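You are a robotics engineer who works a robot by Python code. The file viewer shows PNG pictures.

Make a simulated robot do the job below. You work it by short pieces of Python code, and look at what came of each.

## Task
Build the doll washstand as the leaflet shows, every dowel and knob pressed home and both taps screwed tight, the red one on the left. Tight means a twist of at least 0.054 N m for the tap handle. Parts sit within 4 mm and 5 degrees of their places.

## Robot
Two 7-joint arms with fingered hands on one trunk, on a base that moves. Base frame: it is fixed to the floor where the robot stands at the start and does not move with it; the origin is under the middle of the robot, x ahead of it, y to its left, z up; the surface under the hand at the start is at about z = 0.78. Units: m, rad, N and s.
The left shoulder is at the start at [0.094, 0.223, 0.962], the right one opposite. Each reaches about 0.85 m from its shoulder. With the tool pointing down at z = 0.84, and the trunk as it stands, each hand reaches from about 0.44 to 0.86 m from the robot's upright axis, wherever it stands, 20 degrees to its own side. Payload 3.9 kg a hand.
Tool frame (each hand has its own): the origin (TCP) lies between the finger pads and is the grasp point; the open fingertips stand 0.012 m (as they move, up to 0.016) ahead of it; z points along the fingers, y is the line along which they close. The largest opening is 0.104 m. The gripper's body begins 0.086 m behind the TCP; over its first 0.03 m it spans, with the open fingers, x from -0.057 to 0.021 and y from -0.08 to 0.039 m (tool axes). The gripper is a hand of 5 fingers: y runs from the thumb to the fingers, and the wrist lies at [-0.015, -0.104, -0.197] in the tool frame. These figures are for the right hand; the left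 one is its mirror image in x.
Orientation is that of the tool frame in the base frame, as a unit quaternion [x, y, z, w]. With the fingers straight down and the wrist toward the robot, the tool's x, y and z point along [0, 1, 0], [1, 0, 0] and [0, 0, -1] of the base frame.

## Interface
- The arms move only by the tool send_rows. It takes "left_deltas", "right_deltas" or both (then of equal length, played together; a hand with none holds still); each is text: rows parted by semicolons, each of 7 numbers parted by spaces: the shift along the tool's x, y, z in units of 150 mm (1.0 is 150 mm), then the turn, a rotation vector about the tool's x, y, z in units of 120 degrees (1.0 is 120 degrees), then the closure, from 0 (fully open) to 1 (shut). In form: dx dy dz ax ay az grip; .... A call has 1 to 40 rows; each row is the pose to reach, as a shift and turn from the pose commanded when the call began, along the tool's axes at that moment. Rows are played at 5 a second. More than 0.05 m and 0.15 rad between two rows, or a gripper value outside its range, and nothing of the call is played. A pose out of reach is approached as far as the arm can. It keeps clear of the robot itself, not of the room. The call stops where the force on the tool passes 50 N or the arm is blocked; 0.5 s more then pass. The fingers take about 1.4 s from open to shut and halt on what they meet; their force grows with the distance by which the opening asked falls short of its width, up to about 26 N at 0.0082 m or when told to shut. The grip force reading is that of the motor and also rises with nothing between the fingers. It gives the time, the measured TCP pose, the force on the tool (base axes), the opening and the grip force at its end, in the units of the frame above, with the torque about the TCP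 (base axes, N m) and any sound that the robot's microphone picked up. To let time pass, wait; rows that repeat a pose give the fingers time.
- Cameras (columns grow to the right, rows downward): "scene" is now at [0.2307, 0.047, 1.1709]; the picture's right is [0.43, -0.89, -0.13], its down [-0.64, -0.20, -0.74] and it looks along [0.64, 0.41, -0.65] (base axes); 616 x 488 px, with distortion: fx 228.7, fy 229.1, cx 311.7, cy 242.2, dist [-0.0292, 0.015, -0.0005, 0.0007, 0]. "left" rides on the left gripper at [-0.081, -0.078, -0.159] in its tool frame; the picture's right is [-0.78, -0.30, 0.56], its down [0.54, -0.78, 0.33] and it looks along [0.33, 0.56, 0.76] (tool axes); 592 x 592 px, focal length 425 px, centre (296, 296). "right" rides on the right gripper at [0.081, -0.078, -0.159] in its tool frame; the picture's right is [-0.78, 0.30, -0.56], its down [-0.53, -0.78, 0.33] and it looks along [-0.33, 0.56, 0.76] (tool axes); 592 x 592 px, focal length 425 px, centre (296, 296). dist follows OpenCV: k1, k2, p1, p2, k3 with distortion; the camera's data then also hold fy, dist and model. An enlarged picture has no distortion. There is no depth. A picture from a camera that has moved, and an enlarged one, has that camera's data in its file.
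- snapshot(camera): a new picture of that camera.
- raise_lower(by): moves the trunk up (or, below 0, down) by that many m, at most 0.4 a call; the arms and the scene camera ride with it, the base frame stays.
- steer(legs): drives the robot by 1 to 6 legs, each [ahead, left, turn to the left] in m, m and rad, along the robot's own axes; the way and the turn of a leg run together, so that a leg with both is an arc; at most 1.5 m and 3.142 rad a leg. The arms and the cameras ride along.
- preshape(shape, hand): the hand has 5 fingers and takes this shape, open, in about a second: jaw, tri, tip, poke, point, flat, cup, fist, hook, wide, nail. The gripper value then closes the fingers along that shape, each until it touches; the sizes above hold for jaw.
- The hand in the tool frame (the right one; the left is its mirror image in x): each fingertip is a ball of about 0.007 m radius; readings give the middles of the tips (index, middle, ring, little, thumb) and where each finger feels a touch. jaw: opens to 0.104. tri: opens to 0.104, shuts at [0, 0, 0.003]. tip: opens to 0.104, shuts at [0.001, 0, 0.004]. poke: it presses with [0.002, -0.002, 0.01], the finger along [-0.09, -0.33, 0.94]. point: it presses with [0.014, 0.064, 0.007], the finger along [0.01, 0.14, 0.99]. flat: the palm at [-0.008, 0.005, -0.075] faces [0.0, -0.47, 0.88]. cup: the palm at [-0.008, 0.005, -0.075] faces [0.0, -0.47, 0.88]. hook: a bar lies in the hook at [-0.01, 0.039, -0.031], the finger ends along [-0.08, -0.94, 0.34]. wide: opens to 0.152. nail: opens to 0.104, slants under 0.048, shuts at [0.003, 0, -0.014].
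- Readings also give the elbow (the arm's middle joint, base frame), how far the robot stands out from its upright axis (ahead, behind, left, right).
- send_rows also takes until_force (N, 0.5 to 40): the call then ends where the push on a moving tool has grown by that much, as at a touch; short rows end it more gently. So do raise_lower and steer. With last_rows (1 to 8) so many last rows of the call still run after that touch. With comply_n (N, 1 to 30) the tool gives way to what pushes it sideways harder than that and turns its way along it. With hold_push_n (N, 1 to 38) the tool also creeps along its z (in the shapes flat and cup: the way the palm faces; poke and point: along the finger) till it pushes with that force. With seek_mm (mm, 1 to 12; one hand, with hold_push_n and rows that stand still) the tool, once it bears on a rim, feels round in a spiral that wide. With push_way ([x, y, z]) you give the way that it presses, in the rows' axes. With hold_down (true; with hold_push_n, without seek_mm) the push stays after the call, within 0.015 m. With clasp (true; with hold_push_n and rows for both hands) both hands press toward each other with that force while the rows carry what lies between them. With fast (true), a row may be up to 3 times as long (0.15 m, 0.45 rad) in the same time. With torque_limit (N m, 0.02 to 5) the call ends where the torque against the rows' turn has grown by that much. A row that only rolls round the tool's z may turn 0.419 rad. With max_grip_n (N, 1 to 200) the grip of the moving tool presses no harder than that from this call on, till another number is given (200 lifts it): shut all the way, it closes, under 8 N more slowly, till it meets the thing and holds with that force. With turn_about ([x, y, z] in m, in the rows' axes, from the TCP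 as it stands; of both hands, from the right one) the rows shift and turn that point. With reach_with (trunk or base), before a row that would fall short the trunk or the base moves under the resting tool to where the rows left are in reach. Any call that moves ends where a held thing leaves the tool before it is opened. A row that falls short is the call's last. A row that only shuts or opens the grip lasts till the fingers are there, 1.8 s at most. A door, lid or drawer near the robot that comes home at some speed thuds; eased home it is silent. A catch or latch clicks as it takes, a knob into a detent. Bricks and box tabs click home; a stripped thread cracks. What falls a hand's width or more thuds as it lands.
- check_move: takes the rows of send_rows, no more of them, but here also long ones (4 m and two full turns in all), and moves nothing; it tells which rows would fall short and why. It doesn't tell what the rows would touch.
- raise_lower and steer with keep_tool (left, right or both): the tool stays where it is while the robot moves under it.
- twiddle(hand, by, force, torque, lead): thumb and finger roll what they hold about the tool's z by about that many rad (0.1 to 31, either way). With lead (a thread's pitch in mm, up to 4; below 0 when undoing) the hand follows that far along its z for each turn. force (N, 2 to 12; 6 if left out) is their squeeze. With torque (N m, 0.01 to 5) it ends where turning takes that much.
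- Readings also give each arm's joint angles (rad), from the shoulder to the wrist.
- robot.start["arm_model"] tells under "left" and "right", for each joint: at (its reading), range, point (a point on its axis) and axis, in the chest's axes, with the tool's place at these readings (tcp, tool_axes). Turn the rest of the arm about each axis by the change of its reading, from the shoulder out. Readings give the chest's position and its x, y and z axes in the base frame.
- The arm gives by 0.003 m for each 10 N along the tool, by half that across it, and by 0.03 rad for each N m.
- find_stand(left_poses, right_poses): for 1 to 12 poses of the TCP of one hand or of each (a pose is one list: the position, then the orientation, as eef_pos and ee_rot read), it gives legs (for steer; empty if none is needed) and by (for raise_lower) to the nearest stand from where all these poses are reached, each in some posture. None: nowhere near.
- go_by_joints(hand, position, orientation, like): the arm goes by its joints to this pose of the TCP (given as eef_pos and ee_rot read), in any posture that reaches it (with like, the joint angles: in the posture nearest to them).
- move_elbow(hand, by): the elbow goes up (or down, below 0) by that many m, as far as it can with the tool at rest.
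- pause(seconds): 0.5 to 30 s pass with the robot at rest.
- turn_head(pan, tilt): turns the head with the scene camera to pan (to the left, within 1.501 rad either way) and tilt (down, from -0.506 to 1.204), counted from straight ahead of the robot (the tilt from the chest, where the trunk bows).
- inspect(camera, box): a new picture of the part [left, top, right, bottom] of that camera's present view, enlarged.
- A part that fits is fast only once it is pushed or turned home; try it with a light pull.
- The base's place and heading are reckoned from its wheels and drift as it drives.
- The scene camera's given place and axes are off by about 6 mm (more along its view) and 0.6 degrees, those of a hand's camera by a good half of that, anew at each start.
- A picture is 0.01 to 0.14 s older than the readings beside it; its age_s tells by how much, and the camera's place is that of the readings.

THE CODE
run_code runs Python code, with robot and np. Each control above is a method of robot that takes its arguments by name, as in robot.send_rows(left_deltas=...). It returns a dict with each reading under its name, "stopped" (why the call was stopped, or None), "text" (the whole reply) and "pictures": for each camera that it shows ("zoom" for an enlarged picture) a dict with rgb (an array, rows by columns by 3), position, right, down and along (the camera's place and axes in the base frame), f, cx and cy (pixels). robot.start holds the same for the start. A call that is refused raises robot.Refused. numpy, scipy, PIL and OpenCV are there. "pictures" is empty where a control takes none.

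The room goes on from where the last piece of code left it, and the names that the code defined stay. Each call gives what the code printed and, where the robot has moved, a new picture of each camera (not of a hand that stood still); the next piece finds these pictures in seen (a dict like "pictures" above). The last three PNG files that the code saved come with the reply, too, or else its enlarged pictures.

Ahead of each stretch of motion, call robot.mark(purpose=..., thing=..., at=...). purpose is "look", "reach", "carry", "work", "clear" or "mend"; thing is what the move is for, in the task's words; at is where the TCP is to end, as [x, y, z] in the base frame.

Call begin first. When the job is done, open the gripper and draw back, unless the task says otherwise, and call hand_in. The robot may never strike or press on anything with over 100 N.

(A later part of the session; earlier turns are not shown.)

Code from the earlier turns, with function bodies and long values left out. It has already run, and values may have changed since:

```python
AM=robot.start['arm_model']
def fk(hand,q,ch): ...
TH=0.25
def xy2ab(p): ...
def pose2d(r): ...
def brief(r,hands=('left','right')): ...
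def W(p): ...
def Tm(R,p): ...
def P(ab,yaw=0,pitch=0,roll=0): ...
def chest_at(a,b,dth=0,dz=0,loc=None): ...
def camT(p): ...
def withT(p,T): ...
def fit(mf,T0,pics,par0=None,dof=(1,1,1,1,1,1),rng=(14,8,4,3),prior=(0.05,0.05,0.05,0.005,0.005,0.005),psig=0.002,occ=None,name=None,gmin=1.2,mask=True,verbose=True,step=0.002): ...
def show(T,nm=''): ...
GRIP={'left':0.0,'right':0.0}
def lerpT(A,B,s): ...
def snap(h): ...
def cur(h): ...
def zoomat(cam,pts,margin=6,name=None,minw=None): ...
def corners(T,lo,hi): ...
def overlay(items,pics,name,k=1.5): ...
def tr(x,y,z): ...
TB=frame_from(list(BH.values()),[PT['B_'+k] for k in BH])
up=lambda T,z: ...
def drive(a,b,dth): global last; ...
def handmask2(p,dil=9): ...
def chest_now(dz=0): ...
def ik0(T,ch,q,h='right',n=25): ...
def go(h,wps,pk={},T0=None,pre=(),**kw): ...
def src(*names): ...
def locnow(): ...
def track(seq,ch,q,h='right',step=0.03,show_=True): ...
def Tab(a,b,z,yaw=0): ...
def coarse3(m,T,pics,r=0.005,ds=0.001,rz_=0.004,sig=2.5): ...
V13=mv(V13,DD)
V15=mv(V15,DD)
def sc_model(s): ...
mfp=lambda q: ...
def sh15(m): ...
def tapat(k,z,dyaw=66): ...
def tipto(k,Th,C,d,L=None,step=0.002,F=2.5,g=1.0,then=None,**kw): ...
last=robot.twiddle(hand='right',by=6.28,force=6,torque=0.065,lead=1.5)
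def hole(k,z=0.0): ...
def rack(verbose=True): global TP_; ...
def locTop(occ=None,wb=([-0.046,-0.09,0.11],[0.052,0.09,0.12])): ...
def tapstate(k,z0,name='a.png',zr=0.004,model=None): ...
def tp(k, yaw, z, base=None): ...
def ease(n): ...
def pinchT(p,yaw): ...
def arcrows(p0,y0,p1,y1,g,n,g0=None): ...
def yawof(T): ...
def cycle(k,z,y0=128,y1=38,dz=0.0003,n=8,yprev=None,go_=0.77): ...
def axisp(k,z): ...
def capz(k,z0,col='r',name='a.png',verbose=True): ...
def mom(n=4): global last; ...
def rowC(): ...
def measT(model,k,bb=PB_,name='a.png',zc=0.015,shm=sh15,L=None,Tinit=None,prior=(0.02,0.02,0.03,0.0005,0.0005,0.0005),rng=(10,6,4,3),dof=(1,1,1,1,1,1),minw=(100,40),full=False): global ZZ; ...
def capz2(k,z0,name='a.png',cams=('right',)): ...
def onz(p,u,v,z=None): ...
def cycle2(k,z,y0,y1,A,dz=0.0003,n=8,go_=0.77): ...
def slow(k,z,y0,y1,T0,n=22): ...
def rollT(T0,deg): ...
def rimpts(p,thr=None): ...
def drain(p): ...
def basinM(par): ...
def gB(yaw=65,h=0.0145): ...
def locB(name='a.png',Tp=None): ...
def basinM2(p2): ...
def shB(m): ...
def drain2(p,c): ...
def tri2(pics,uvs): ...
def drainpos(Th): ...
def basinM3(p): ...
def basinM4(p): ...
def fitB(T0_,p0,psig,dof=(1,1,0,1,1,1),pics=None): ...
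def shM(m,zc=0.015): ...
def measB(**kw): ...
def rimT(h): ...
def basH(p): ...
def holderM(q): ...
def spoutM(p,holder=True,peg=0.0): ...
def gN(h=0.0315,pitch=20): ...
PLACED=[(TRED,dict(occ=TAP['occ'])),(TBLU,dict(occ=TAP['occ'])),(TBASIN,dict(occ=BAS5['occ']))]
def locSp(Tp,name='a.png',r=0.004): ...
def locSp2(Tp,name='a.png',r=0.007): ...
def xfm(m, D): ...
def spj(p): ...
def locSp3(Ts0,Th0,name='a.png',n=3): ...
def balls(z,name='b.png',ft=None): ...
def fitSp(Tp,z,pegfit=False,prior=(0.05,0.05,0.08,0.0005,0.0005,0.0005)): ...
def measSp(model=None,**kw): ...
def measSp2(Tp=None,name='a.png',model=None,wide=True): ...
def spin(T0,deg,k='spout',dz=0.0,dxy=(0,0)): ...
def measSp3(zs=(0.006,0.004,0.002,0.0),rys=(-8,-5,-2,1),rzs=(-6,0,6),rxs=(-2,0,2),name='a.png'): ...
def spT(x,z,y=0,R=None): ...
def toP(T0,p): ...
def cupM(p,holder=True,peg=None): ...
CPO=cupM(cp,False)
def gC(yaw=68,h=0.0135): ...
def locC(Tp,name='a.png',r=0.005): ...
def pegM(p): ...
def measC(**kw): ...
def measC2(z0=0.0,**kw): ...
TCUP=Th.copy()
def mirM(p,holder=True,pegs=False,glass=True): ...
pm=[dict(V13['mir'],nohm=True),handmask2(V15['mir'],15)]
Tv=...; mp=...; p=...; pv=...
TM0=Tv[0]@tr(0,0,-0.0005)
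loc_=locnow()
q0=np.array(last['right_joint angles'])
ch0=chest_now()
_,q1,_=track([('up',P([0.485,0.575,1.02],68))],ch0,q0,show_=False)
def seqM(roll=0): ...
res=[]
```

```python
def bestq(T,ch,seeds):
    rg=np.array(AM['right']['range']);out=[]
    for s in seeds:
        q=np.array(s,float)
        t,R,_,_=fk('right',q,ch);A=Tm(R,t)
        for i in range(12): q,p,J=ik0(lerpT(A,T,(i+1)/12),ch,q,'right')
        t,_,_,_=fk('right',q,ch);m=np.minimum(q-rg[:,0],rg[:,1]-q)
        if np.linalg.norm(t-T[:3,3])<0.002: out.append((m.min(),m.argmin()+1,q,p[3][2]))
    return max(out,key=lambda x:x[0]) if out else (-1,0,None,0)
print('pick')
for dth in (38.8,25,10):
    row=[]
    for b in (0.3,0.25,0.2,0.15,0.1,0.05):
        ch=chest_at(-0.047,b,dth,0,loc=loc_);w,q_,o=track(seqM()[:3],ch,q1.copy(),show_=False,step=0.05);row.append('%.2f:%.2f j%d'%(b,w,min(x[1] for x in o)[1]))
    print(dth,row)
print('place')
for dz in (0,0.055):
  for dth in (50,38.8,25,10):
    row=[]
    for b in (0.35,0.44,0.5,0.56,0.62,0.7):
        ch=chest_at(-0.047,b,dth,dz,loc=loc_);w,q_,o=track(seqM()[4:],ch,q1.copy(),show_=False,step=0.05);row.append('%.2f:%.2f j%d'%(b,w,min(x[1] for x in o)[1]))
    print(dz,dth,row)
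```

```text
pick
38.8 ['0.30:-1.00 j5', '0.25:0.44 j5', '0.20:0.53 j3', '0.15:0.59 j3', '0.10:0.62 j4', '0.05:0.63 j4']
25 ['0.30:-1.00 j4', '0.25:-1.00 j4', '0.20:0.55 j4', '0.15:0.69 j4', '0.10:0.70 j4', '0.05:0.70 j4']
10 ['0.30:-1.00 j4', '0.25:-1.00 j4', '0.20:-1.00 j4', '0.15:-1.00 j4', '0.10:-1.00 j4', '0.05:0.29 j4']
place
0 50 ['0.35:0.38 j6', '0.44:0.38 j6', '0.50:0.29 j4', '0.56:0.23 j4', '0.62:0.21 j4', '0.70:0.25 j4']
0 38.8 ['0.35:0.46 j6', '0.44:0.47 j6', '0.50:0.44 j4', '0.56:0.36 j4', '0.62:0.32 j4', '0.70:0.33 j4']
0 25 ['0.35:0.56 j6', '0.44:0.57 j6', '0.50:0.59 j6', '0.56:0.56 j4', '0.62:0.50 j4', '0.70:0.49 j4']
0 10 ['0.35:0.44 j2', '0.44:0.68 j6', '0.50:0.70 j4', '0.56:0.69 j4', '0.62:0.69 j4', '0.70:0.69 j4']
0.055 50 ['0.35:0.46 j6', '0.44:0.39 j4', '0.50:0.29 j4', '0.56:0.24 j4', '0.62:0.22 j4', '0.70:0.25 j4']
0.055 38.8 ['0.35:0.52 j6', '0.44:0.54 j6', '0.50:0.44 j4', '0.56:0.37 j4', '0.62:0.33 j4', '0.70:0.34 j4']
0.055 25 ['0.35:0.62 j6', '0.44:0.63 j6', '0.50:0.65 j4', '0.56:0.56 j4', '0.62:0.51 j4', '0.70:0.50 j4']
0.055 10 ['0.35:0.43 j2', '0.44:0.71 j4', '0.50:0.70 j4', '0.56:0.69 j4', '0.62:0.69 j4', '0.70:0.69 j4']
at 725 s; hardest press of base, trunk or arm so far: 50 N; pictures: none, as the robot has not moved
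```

```python
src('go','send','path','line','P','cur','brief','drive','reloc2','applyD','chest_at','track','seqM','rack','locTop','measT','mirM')
print(cur('right')); print(GRIP)
```

```text
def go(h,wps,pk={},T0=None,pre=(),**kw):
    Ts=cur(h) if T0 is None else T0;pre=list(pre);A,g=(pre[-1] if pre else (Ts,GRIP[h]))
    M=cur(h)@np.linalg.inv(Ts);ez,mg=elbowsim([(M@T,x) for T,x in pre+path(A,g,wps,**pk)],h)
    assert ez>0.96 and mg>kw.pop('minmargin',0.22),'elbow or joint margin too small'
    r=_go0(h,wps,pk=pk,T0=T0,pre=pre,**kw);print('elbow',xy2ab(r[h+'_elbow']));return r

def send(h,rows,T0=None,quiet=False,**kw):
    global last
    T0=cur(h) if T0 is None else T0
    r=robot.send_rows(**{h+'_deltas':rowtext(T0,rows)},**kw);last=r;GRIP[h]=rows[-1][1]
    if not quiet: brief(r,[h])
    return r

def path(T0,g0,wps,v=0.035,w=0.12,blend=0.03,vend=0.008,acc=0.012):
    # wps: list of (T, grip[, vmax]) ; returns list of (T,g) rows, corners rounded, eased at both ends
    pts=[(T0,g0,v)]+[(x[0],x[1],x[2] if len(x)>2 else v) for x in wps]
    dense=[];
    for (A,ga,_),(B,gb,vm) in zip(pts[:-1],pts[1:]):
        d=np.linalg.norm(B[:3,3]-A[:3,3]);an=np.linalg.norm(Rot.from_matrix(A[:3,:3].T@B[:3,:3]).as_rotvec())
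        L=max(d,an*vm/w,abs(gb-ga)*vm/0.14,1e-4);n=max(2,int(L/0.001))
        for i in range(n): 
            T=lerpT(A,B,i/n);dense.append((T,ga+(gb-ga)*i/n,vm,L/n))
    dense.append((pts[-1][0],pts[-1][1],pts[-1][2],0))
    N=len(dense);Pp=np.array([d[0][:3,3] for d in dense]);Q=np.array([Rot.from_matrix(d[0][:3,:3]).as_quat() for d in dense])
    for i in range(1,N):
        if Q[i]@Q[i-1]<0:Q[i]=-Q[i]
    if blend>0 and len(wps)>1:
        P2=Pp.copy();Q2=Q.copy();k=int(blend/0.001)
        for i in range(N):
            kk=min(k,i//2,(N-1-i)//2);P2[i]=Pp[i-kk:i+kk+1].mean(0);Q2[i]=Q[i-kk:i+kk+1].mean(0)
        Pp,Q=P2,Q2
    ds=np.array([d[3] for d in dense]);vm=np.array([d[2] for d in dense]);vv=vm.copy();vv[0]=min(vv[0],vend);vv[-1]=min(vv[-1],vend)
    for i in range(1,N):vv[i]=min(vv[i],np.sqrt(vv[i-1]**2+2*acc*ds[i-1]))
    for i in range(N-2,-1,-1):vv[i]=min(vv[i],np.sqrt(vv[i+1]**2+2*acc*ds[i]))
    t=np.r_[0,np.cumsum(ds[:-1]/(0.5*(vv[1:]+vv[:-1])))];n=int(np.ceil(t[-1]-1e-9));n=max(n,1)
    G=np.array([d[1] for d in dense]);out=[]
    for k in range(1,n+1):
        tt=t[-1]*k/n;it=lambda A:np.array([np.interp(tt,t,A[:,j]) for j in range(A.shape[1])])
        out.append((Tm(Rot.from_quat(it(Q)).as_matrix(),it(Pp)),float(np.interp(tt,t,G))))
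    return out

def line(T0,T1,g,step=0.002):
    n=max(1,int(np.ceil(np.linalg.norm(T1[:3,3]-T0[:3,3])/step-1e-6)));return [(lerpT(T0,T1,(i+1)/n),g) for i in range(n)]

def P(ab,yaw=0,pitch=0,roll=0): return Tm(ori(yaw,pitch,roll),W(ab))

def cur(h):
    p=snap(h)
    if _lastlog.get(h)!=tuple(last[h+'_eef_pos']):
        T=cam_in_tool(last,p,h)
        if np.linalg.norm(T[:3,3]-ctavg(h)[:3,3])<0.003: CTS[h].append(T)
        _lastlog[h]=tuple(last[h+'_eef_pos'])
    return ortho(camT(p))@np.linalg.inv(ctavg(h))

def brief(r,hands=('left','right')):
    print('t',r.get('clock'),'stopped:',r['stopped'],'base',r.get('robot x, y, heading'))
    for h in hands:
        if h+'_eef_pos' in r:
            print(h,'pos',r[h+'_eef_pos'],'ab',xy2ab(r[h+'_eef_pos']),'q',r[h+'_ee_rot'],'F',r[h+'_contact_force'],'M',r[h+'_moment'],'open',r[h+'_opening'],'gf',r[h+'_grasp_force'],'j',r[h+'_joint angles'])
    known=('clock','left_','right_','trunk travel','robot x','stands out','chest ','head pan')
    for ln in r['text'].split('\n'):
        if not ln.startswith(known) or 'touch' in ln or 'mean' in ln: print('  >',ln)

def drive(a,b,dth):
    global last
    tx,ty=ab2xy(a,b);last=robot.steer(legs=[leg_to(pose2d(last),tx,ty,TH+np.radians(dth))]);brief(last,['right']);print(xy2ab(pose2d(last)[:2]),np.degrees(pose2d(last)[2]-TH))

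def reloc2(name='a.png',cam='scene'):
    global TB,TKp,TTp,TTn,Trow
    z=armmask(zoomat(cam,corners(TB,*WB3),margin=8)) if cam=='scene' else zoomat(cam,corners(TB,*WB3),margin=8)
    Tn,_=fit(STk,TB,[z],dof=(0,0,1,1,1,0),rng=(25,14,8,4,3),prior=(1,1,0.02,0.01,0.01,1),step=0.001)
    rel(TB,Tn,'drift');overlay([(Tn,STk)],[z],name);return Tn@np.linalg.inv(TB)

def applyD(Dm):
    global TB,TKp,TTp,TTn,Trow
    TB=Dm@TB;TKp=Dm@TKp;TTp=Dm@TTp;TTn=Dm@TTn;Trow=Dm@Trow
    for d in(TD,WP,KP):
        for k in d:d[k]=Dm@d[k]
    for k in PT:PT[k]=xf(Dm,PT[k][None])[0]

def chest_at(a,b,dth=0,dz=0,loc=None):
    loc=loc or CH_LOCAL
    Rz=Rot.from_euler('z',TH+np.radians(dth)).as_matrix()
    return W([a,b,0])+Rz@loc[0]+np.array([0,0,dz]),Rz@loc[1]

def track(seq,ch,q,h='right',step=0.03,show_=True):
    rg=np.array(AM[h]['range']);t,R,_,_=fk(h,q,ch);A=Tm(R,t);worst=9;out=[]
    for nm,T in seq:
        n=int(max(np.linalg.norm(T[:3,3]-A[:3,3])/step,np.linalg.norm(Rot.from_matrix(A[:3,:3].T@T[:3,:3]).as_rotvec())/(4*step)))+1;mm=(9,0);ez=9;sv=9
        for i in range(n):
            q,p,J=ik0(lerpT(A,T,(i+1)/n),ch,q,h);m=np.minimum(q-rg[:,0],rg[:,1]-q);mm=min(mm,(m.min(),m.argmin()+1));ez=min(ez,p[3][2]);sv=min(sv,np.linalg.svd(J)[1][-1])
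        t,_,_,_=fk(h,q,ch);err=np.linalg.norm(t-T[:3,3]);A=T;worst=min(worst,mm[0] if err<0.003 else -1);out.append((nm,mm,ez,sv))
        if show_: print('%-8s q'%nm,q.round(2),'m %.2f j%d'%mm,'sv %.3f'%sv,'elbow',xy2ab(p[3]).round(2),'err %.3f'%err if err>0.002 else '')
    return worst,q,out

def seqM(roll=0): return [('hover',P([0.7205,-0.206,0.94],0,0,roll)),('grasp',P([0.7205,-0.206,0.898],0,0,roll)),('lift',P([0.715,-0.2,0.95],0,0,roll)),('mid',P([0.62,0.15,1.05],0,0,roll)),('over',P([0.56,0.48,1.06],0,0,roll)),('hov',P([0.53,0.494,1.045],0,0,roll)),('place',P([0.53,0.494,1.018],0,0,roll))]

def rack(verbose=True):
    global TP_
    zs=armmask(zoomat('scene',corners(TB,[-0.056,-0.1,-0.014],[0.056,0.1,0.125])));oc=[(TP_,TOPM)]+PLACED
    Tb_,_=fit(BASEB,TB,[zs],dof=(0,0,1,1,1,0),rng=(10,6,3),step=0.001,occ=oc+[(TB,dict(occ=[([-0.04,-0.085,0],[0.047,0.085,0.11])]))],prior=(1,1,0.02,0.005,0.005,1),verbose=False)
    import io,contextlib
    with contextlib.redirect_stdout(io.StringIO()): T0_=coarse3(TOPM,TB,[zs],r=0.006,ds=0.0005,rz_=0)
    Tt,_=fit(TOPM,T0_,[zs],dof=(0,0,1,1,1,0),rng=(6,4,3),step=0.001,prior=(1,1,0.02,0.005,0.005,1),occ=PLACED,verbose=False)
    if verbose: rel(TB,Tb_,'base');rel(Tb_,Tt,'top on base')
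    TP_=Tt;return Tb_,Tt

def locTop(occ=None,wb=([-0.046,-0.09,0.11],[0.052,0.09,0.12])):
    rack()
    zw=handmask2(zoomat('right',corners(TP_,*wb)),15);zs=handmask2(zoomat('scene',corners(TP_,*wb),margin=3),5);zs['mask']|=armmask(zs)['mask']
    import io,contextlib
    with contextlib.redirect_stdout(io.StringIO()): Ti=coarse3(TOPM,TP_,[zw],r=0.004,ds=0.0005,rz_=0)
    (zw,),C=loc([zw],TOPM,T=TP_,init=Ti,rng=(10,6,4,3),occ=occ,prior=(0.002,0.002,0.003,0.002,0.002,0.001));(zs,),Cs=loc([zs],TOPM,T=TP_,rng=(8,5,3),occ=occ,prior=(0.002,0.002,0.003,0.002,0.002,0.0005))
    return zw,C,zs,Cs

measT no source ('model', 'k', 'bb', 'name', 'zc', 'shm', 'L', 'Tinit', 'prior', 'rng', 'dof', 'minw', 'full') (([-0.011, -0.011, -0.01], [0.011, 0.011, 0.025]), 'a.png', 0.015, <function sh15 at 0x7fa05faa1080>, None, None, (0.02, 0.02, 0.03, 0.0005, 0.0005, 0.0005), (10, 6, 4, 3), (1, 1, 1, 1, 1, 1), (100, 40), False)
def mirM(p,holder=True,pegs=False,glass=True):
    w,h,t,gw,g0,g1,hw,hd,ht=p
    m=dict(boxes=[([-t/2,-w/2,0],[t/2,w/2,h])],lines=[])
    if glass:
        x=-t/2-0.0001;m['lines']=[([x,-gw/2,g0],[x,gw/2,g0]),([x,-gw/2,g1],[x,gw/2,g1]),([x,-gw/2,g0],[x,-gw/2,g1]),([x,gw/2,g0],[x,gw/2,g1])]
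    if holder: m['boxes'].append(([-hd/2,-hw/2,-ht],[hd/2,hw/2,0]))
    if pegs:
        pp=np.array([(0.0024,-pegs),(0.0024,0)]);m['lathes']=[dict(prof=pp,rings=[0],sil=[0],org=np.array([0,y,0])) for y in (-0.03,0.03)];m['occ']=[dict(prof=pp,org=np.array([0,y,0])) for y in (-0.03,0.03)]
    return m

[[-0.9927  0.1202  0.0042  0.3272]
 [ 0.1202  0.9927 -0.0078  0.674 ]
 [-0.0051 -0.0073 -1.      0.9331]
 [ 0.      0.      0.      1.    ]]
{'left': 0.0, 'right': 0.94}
at 725 s; hardest press of base, trunk or arm so far: 50 N; pictures: none, as the robot has not moved
```

```python
print(q1, last['right_joint angles'], xy2ab(pose2d(last)[:2]), np.degrees(pose2d(last)[2]-TH))
qn=np.array(last['right_joint angles'])
for dth in (38.8,30,25):
  for b in (0.20,0.25,0.30,0.35,0.40,0.437):
    for dz in (0,):
        w,q,out=track(seqM(),chest_at(-0.047,b,dth,dz,loc=loc_),q1.copy(),show_=False)
        print(dth,b,dz,'worst %.2f'%w,[(o[0],round(o[1][0],2),o[1][1],round(o[2],2),round(o[3],3)) for o in out if o[0] in('grasp','mid','place')])
p=snap('scene');import PIL.Image as I;I.fromarray(p['rgb']).resize((1232,976)).save('a.png')
```

```text
[ 1.7014  1.0344 -1.7449  1.8529  1.3737 -0.8776  0.3973] [1.541, 1.014, -1.812, 1.813, 1.208, -0.707, 0.445] [-0.0467  0.437 ] 38.78924273035673
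38.8 0.2 0 worst 0.50 [('grasp', np.float64(0.54), np.int64(3), np.float64(1.21), np.float64(0.037)), ('mid', np.float64(0.66), np.int64(6), np.float64(1.22), np.float64(0.064)), ('place', np.float64(0.54), np.int64(6), np.float64(1.24), np.float64(0.1))]
38.8 0.25 0 worst 0.44 [('grasp', np.float64(0.44), np.int64(5), np.float64(1.2), np.float64(0.03)), ('mid', np.float64(0.58), np.int64(3), np.float64(1.21), np.float64(0.054)), ('place', np.float64(0.52), np.int64(6), np.float64(1.25), np.float64(0.117))]
38.8 0.3 0 worst -1.65 [('grasp', np.float64(-0.84), np.int64(5), np.float64(1.14), np.float64(0.003)), ('mid', np.float64(-1.62), np.int64(4), np.float64(1.01), np.float64(0.049)), ('place', np.float64(-1.35), np.int64(4), np.float64(1.02), np.float64(0.15))]
38.8 0.35 0 worst -1.42 [('grasp', np.float64(-1.3), np.int64(5), np.float64(1.14), np.float64(0.006)), ('mid', np.float64(-1.42), np.int64(3), np.float64(1.22), np.float64(0.012)), ('place', np.float64(-1.36), np.int64(5), np.float64(1.38), np.float64(0.059))]
38.8 0.4 0 worst -1.72 [('grasp', np.float64(-1.52), np.int64(5), np.float64(1.15), np.float64(0.0)), ('mid', np.float64(-1.57), np.int64(4), np.float64(1.08), np.float64(0.004)), ('place', np.float64(-1.65), np.int64(4), np.float64(1.05), np.float64(0.158))]
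38.8 0.437 0 worst -1.61 [('grasp', np.float64(-1.64), np.int64(5), np.float64(1.15), np.float64(0.001)), ('mid', np.float64(-1.61), np.int64(5), np.float64(1.17), np.float64(0.001)), ('place', np.float64(-1.38), np.int64(5), np.float64(1.45), np.float64(0.043))]
30 0.2 0 worst 0.42 [('grasp', np.float64(0.69), np.int64(4), np.float64(1.19), np.float64(0.042)), ('mid', np.float64(0.68), np.int64(3), np.float64(1.22), np.float64(0.059)), ('place', np.float64(0.42), np.int64(2), np.float64(1.25), np.float64(0.078))]
30 0.25 0 worst 0.40 [('grasp', np.float64(0.4), np.int64(4), np.float64(1.18), np.float64(0.027)), ('mid', np.float64(0.62), np.int64(3), np.float64(1.22), np.float64(0.05)), ('place', np.float64(0.6), np.int64(2), np.float64(1.26), np.float64(0.101))]
30 0.3 0 worst -1.00 [('grasp', np.float64(-0.06), np.int64(4), np.float64(1.14), np.float64(0.01)), ('mid', np.float64(-0.52), np.int64(3), np.float64(1.24), np.float64(0.031)), ('place', np.float64(0.04), np.int64(3), np.float64(1.38), np.float64(0.089))]
30 0.35 0 worst -1.55 [('grasp', np.float64(-0.51), np.int64(5), np.float64(1.14), np.float64(0.002)), ('mid', np.float64(-1.5), np.int64(4), np.float64(1.02), np.float64(0.015)), ('place', np.float64(-1.36), np.int64(4), np.float64(1.02), np.float64(0.151))]
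30 0.4 0 worst -1.59 [('grasp', np.float64(-1.07), np.int64(5), np.float64(1.15), np.float64(0.002)), ('mid', np.float64(-1.47), np.int64(4), np.float64(1.05), np.float64(0.006)), ('place', np.float64(-1.51), np.int64(4), np.float64(1.02), np.float64(0.16))]
30 0.437 0 worst -1.18 [('grasp', np.float64(-1.27), np.int64(5), np.float64(1.13), np.float64(0.005)), ('mid', np.float64(-1.18), np.int64(3), np.float64(1.18), np.float64(0.002)), ('place', np.float64(-1.06), np.int64(5), np.float64(1.43), np.float64(0.073))]
25 0.2 0 worst 0.27 [('grasp', np.float64(0.55), np.int64(4), np.float64(1.18), np.float64(0.038)), ('mid', np.float64(0.67), np.int64(3), np.float64(1.22), np.float64(0.057)), ('place', np.float64(0.27), np.int64(2), np.float64(1.24), np.float64(0.062))]
25 0.25 0 worst -1.00 [('grasp', np.float64(0.19), np.int64(4), np.float64(1.16), np.float64(0.002)), ('mid', np.float64(0.63), np.int64(3), np.float64(1.21), np.float64(0.049)), ('place', np.float64(0.47), np.int64(2), np.float64(1.26), np.float64(0.09))]
25 0.3 0 worst -1.43 [('grasp', np.float64(-0.04), np.int64(4), np.float64(1.16), np.float64(0.012)), ('mid', np.float64(-1.42), np.int64(4), np.float64(1.16), np.float64(0.037)), ('place', np.float64(-1.08), np.int64(4), np.float64(1.16), np.float64(0.101))]
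25 0.35 0 worst -1.47 [('grasp', np.float64(0.02), np.int64(4), np.float64(1.14), np.float64(0.007)), ('mid', np.float64(-1.43), np.int64(4), np.float64(1.05), np.float64(0.016)), ('place', np.float64(-1.26), np.int64(4), np.float64(1.05), np.float64(0.13))]
25 0.4 0 worst -1.51 [('grasp', np.float64(-0.29), np.int64(5), np.float64(1.14), np.float64(0.009)), ('mid', np.float64(-1.4), np.int64(4), np.float64(1.02), np.float64(0.008)), ('place', np.float64(-1.42), np.int64(4), np.float64(1.01), np.float64(0.155))]
25 0.437 0 worst -1.03 [('grasp', np.float64(-0.66), np.int64(5), np.float64(1.1), np.float64(0.001)), ('mid', np.float64(-1.03), np.int64(3), np.float64(1.17), np.float64(0.001)), ('place', np.float64(-0.91), np.int64(5), np.float64(1.42), np.float64(0.084))]
at 725 s; hardest press of base, trunk or arm so far: 50 N; pictures: a.png
```

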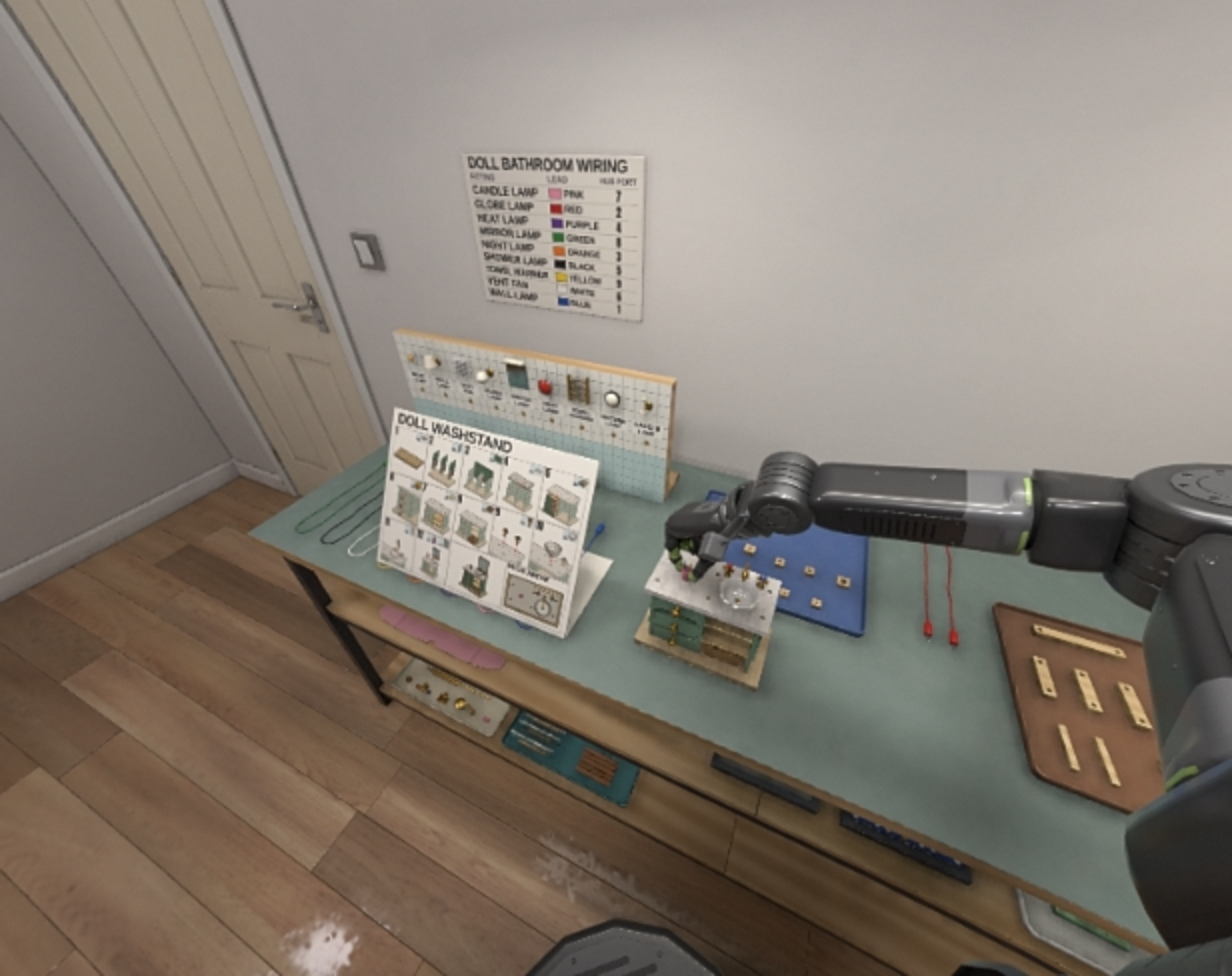

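```python
import PIL.Image as I
r=robot.inspect(camera='scene',box=[186,250,290,320]);I.fromarray(r['pictures']['zoom']['rgb']).resize((1560,1050),I.LANCZOS).save('a.png')
p=snap('right');I.fromarray(p['rgb']).resize((1184,1184)).save('b.png')
```

```text
at 725 s; hardest press of base, trunk or arm so far: 50 N; pictures: a.png, b.png
```

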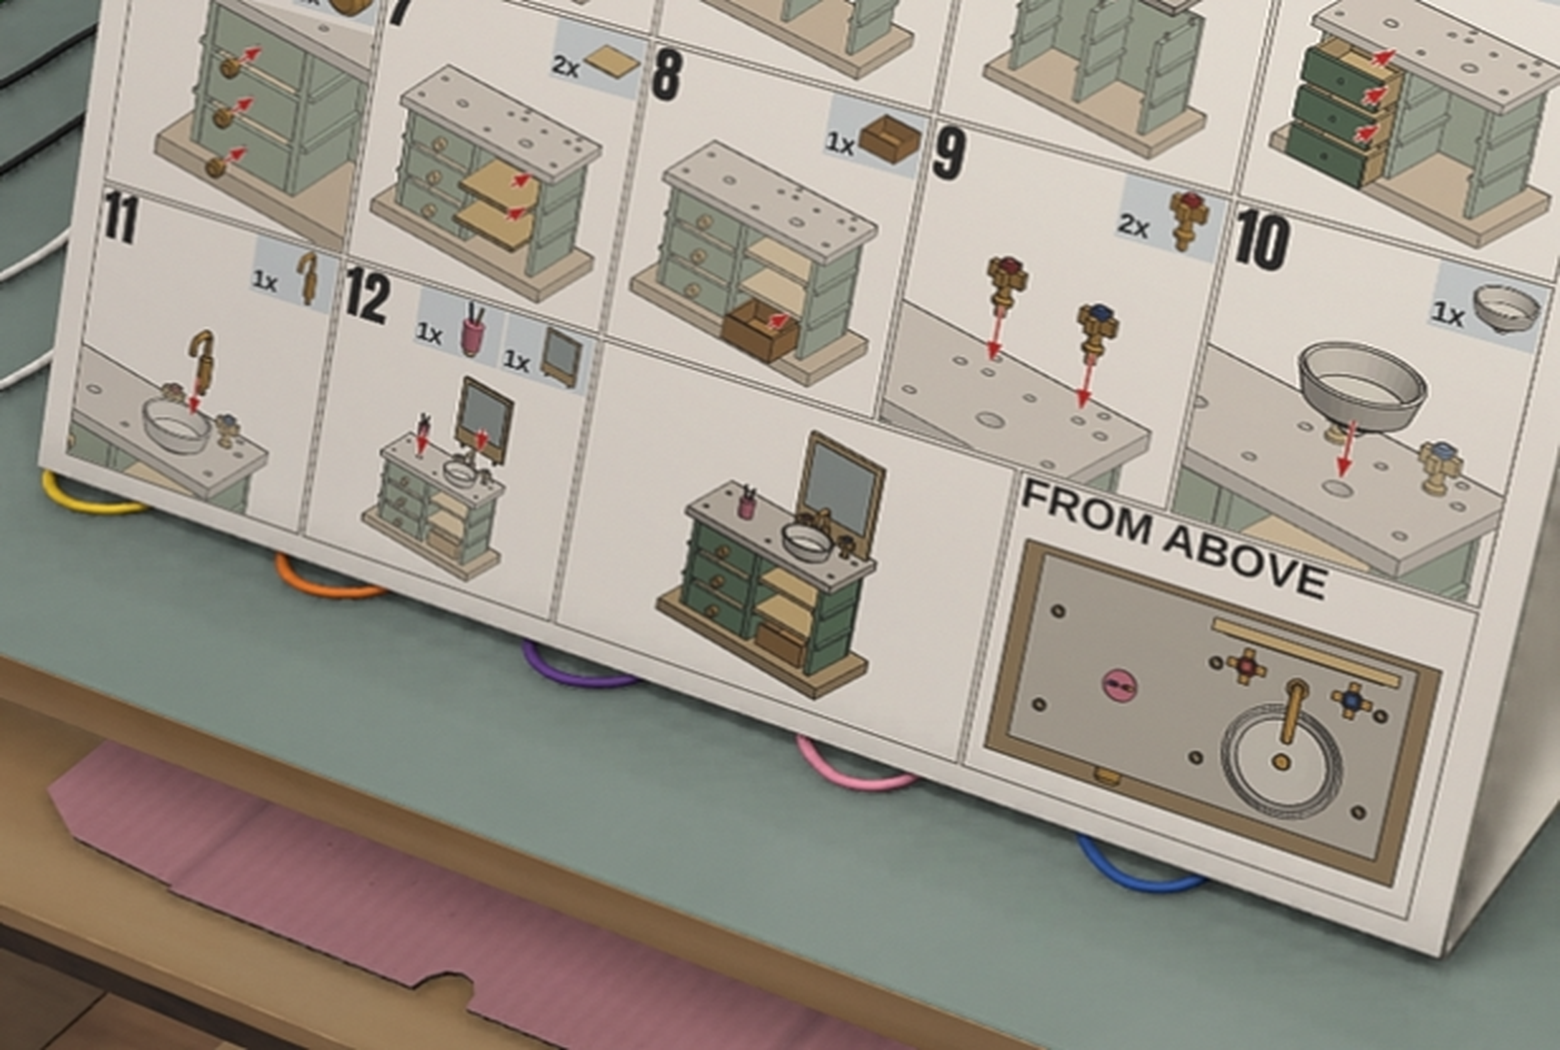

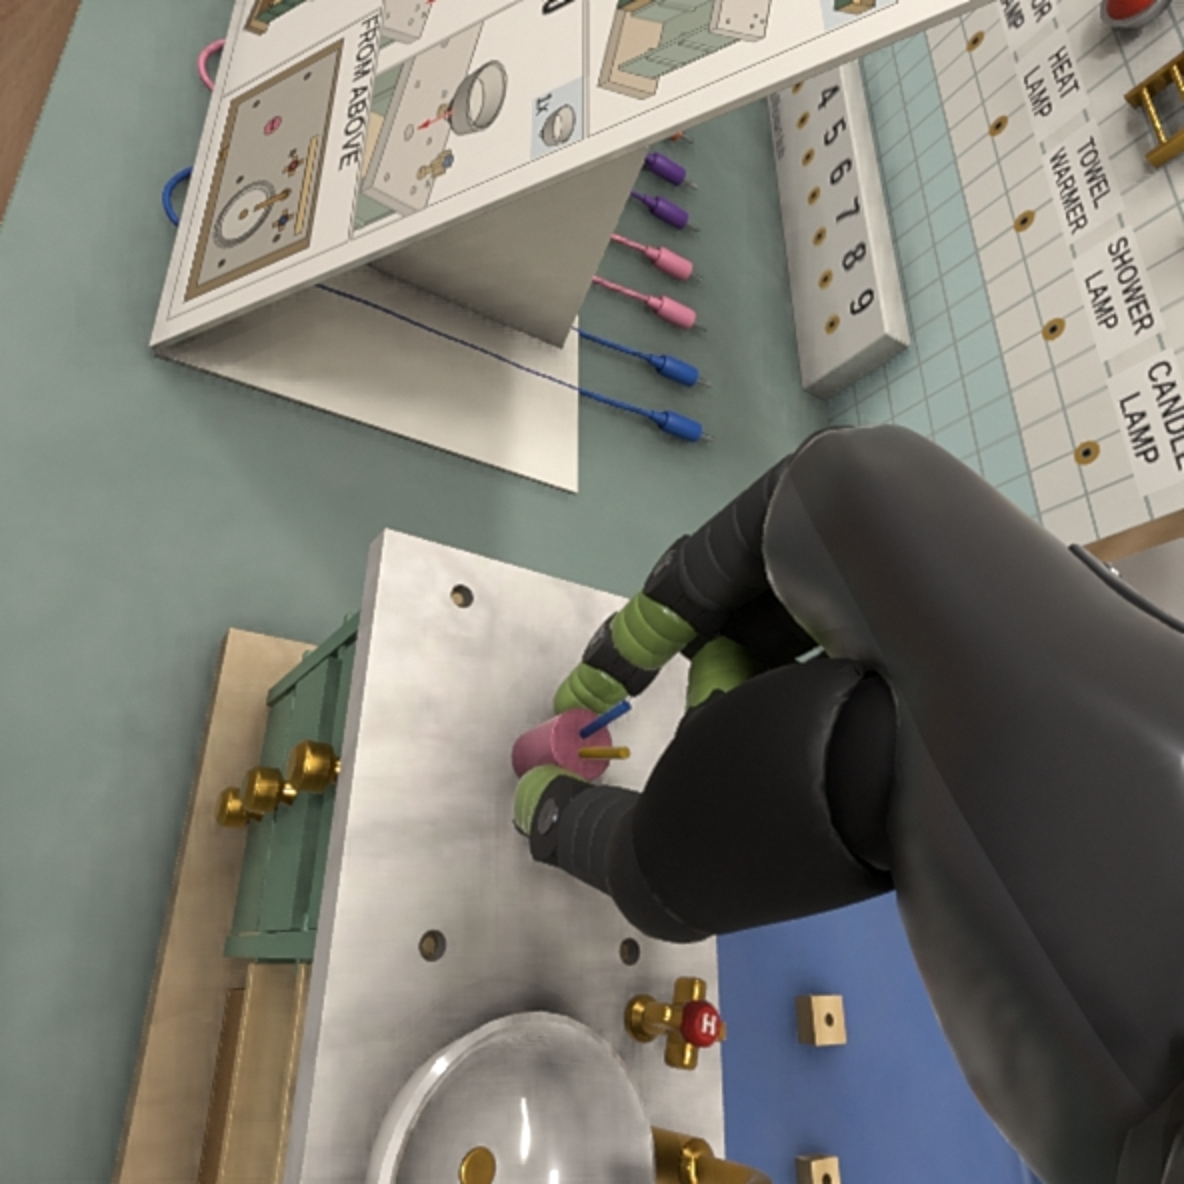

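```python
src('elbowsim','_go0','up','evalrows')
T0=cur('right');print(xy2ab(T0[:3,3]),yawof(T0))
seq=[('lift',up(T0,0.04)),('up',P([0.49,0.555,1.03],60)),('mid',P([0.58,0.33,1.04],30)),('pre',P([0.7105,0.031,0.99],0))]
w,q,out=track(seq,chest_now(),np.array(last['right_joint angles']))
qpre=q.copy()
w,q2_,out=track(seqM(),chest_at(-0.047,0.2,38.8,0,loc=loc_),qpre.copy())
```

```text
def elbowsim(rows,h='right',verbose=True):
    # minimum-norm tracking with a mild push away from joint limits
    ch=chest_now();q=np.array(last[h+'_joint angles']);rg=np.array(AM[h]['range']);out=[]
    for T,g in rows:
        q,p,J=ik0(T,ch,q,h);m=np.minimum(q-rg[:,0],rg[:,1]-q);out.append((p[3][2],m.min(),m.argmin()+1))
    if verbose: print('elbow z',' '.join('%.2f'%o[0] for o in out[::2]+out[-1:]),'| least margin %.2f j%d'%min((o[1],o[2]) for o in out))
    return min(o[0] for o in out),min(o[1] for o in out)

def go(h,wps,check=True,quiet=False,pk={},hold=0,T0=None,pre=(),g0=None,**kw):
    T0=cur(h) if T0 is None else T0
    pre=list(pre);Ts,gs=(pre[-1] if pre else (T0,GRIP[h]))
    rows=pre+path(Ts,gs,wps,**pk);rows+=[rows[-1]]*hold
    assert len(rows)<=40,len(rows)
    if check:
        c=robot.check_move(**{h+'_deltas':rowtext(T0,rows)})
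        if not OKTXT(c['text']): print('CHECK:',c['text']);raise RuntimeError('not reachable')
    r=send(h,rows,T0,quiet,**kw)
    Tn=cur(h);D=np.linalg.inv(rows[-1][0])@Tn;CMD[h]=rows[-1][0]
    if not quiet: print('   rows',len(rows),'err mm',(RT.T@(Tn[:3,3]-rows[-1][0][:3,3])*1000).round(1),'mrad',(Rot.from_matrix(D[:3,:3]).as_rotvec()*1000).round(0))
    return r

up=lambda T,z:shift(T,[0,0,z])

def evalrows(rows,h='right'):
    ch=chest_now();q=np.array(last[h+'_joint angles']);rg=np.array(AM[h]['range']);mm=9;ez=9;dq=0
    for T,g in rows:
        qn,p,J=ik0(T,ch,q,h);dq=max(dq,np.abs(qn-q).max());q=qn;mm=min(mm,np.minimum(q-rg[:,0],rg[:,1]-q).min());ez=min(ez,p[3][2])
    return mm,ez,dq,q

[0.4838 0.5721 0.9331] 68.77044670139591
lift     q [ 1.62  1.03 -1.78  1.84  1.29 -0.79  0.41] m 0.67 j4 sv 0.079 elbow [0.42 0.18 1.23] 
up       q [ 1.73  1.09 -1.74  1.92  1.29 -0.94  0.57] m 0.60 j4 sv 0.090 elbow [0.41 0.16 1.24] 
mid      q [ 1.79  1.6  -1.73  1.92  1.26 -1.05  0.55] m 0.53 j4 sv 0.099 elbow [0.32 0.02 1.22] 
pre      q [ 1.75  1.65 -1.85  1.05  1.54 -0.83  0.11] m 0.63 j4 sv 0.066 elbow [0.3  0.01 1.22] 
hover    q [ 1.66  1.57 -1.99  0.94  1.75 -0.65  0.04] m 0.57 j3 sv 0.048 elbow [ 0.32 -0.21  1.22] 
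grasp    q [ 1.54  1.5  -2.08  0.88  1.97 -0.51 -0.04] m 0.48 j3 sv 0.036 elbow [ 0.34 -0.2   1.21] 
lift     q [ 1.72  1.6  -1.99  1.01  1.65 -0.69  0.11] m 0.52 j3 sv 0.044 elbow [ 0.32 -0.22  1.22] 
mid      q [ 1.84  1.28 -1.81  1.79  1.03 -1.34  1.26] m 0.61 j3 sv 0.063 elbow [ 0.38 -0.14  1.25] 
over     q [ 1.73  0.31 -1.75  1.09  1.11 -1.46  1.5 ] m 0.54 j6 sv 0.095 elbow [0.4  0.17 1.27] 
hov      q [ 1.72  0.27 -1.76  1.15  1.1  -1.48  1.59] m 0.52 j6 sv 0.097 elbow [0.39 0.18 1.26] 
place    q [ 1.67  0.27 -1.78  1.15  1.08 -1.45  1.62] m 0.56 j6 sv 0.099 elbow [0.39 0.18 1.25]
at 725 s; hardest press of base, trunk or arm so far: 50 N; pictures: none, as the robot has not moved
```

```python
T0=cur('right');Tpre=P([0.7105,0.031,0.99],0)
robot.mark(purpose='clear',thing='cup',at=[float(x) for x in Tpre[:3,3]])
pre=[(T0,0.80),(T0,0.72)]
r=go('right',[(up(T0,0.04),0.72,0.015),(P([0.488,0.558,1.03],62),0.65),(P([0.58,0.33,1.04],30),0.3),(Tpre,0.0)],T0=T0,pre=pre,pk=dict(v=0.04,w=0.13,blend=0.02))
rack()
z=zoomat('scene',corners(TB,[-0.056,-0.1,-0.014],[0.056,0.1,0.18]));I.fromarray(z['rgb']).resize((1400,int(1400*z['rgb'].shape[0]/z['rgb'].shape[1])),I.LANCZOS).save('a.png')
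```

```text
elbow z 1.21 1.22 1.23 1.24 1.24 1.23 1.22 1.22 1.21 1.21 1.21 1.22 1.22 | least margin 0.54 j4
t 731.3 stopped: None base [-0.1534, 0.4119, 0.927]
right pos [0.6825, 0.2079, 0.9842] ab [0.7127 0.0326 0.9842] q [0.613, 0.79, -0.001, 0.001] F [-0.5, -0.2, 0.0] M [-0.01, 0.0, 0.04] open 0.0967 gf 0.1 j [1.635, 1.63, -1.775, 1.031, 1.581, -0.799, 0.103]
  > right joints allow a turn about the tool's z of: [1.745, -0.698]
  > hardest press of base, trunk or arm so far: 50 N
  > stops so far: 1
   rows 23 err mm [ 2.7  2.6 -7. ] mrad [ 1.  0. -2.]
elbow [0.3112 0.0189 1.2158]
base mm [-0.04  0.    0.  ] deg [ 0.    0.   -0.22]
top on base mm [-0.26 -0.95  0.  ] deg [ 0.    0.   -0.16]
at 734 s; hardest press of base, trunk or arm so far: 50 N; pictures: scene, right, a.png
```

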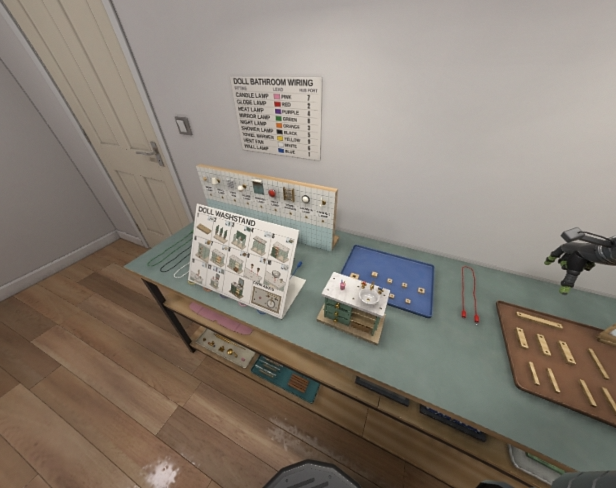

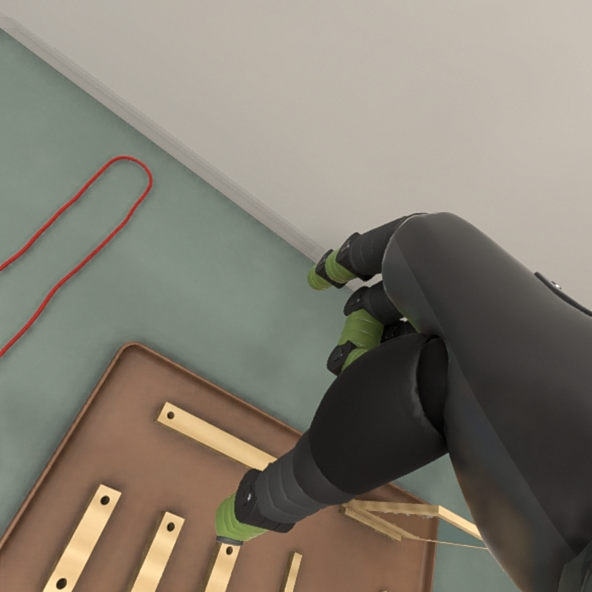

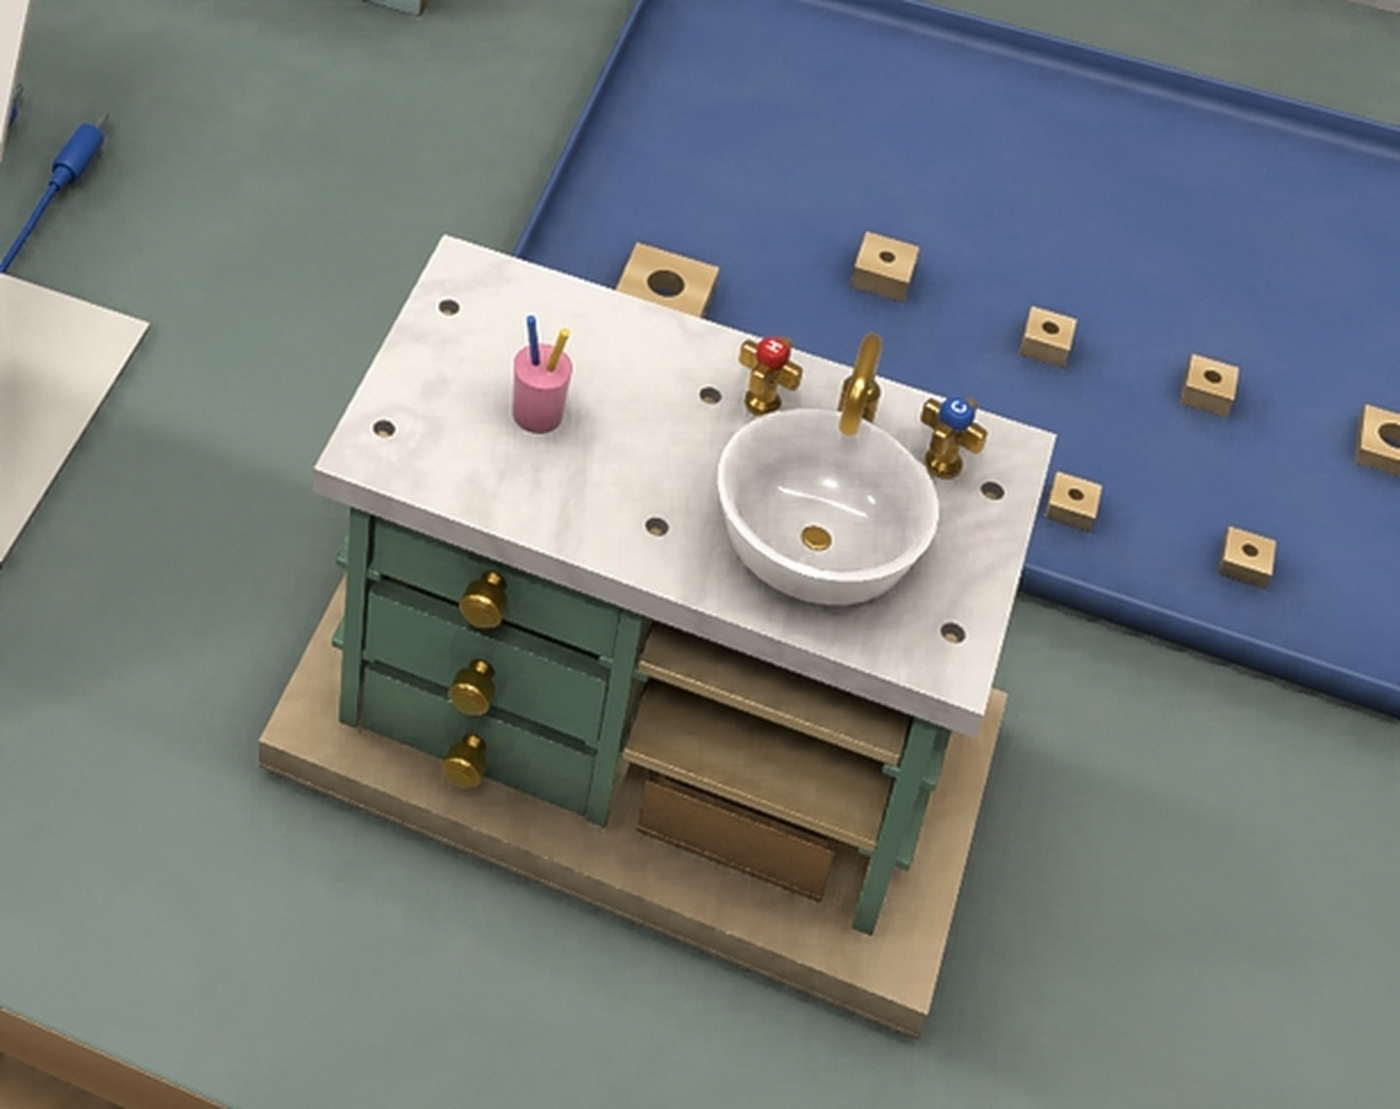

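```python
PLACED.append((TCUP,CPO)) if len(PLACED)==4 else None
print([type(x[1]) for x in PLACED], len(PLACED))
robot.mark(purpose='reach',thing='mirror',at=[float(x) for x in W([0.7205,-0.206,0.898])])
drive(-0.047,0.20,38.8)
last=robot.turn_head(pan=-0.8,tilt=0.65);brief(last,['right'])
```

```text
[<class 'dict'>, <class 'dict'>, <class 'dict'>, <class 'dict'>, <class 'dict'>] 5
t 737.1 stopped: None base [-0.0973, 0.1838, 0.925]
right pos [0.7393, -0.0208, 0.983] ab [ 0.7112 -0.2031  0.983 ] q [0.613, 0.79, 0.001, -0.002] F [-0.1, 0.4, -0.6] M [-0.01, 0.01, 0.02] open 0.0967 gf 0.1 j [1.635, 1.632, -1.773, 1.031, 1.587, -0.799, 0.099]
  > hardest press of base, trunk or arm so far: 50 N
  > stops so far: 1
[-0.0488  0.2022] 38.674651171330574
t 738.6 stopped: None base [-0.0973, 0.184, 0.925]
right pos [0.7393, -0.0206, 0.983] ab [ 0.7112 -0.2029  0.983 ] q [0.613, 0.79, 0.0, -0.001] F [-0.8, 0.6, -1.1] M [0.02, 0.0, 0.0] open 0.0967 gf 0.0 j [1.635, 1.632, -1.773, 1.033, 1.587, -0.799, 0.099]
  > hardest press of base, trunk or arm so far: 50 N
  > stops so far: 1
at 739 s; hardest press of base, trunk or arm so far: 50 N; pictures: scene, right, left
```

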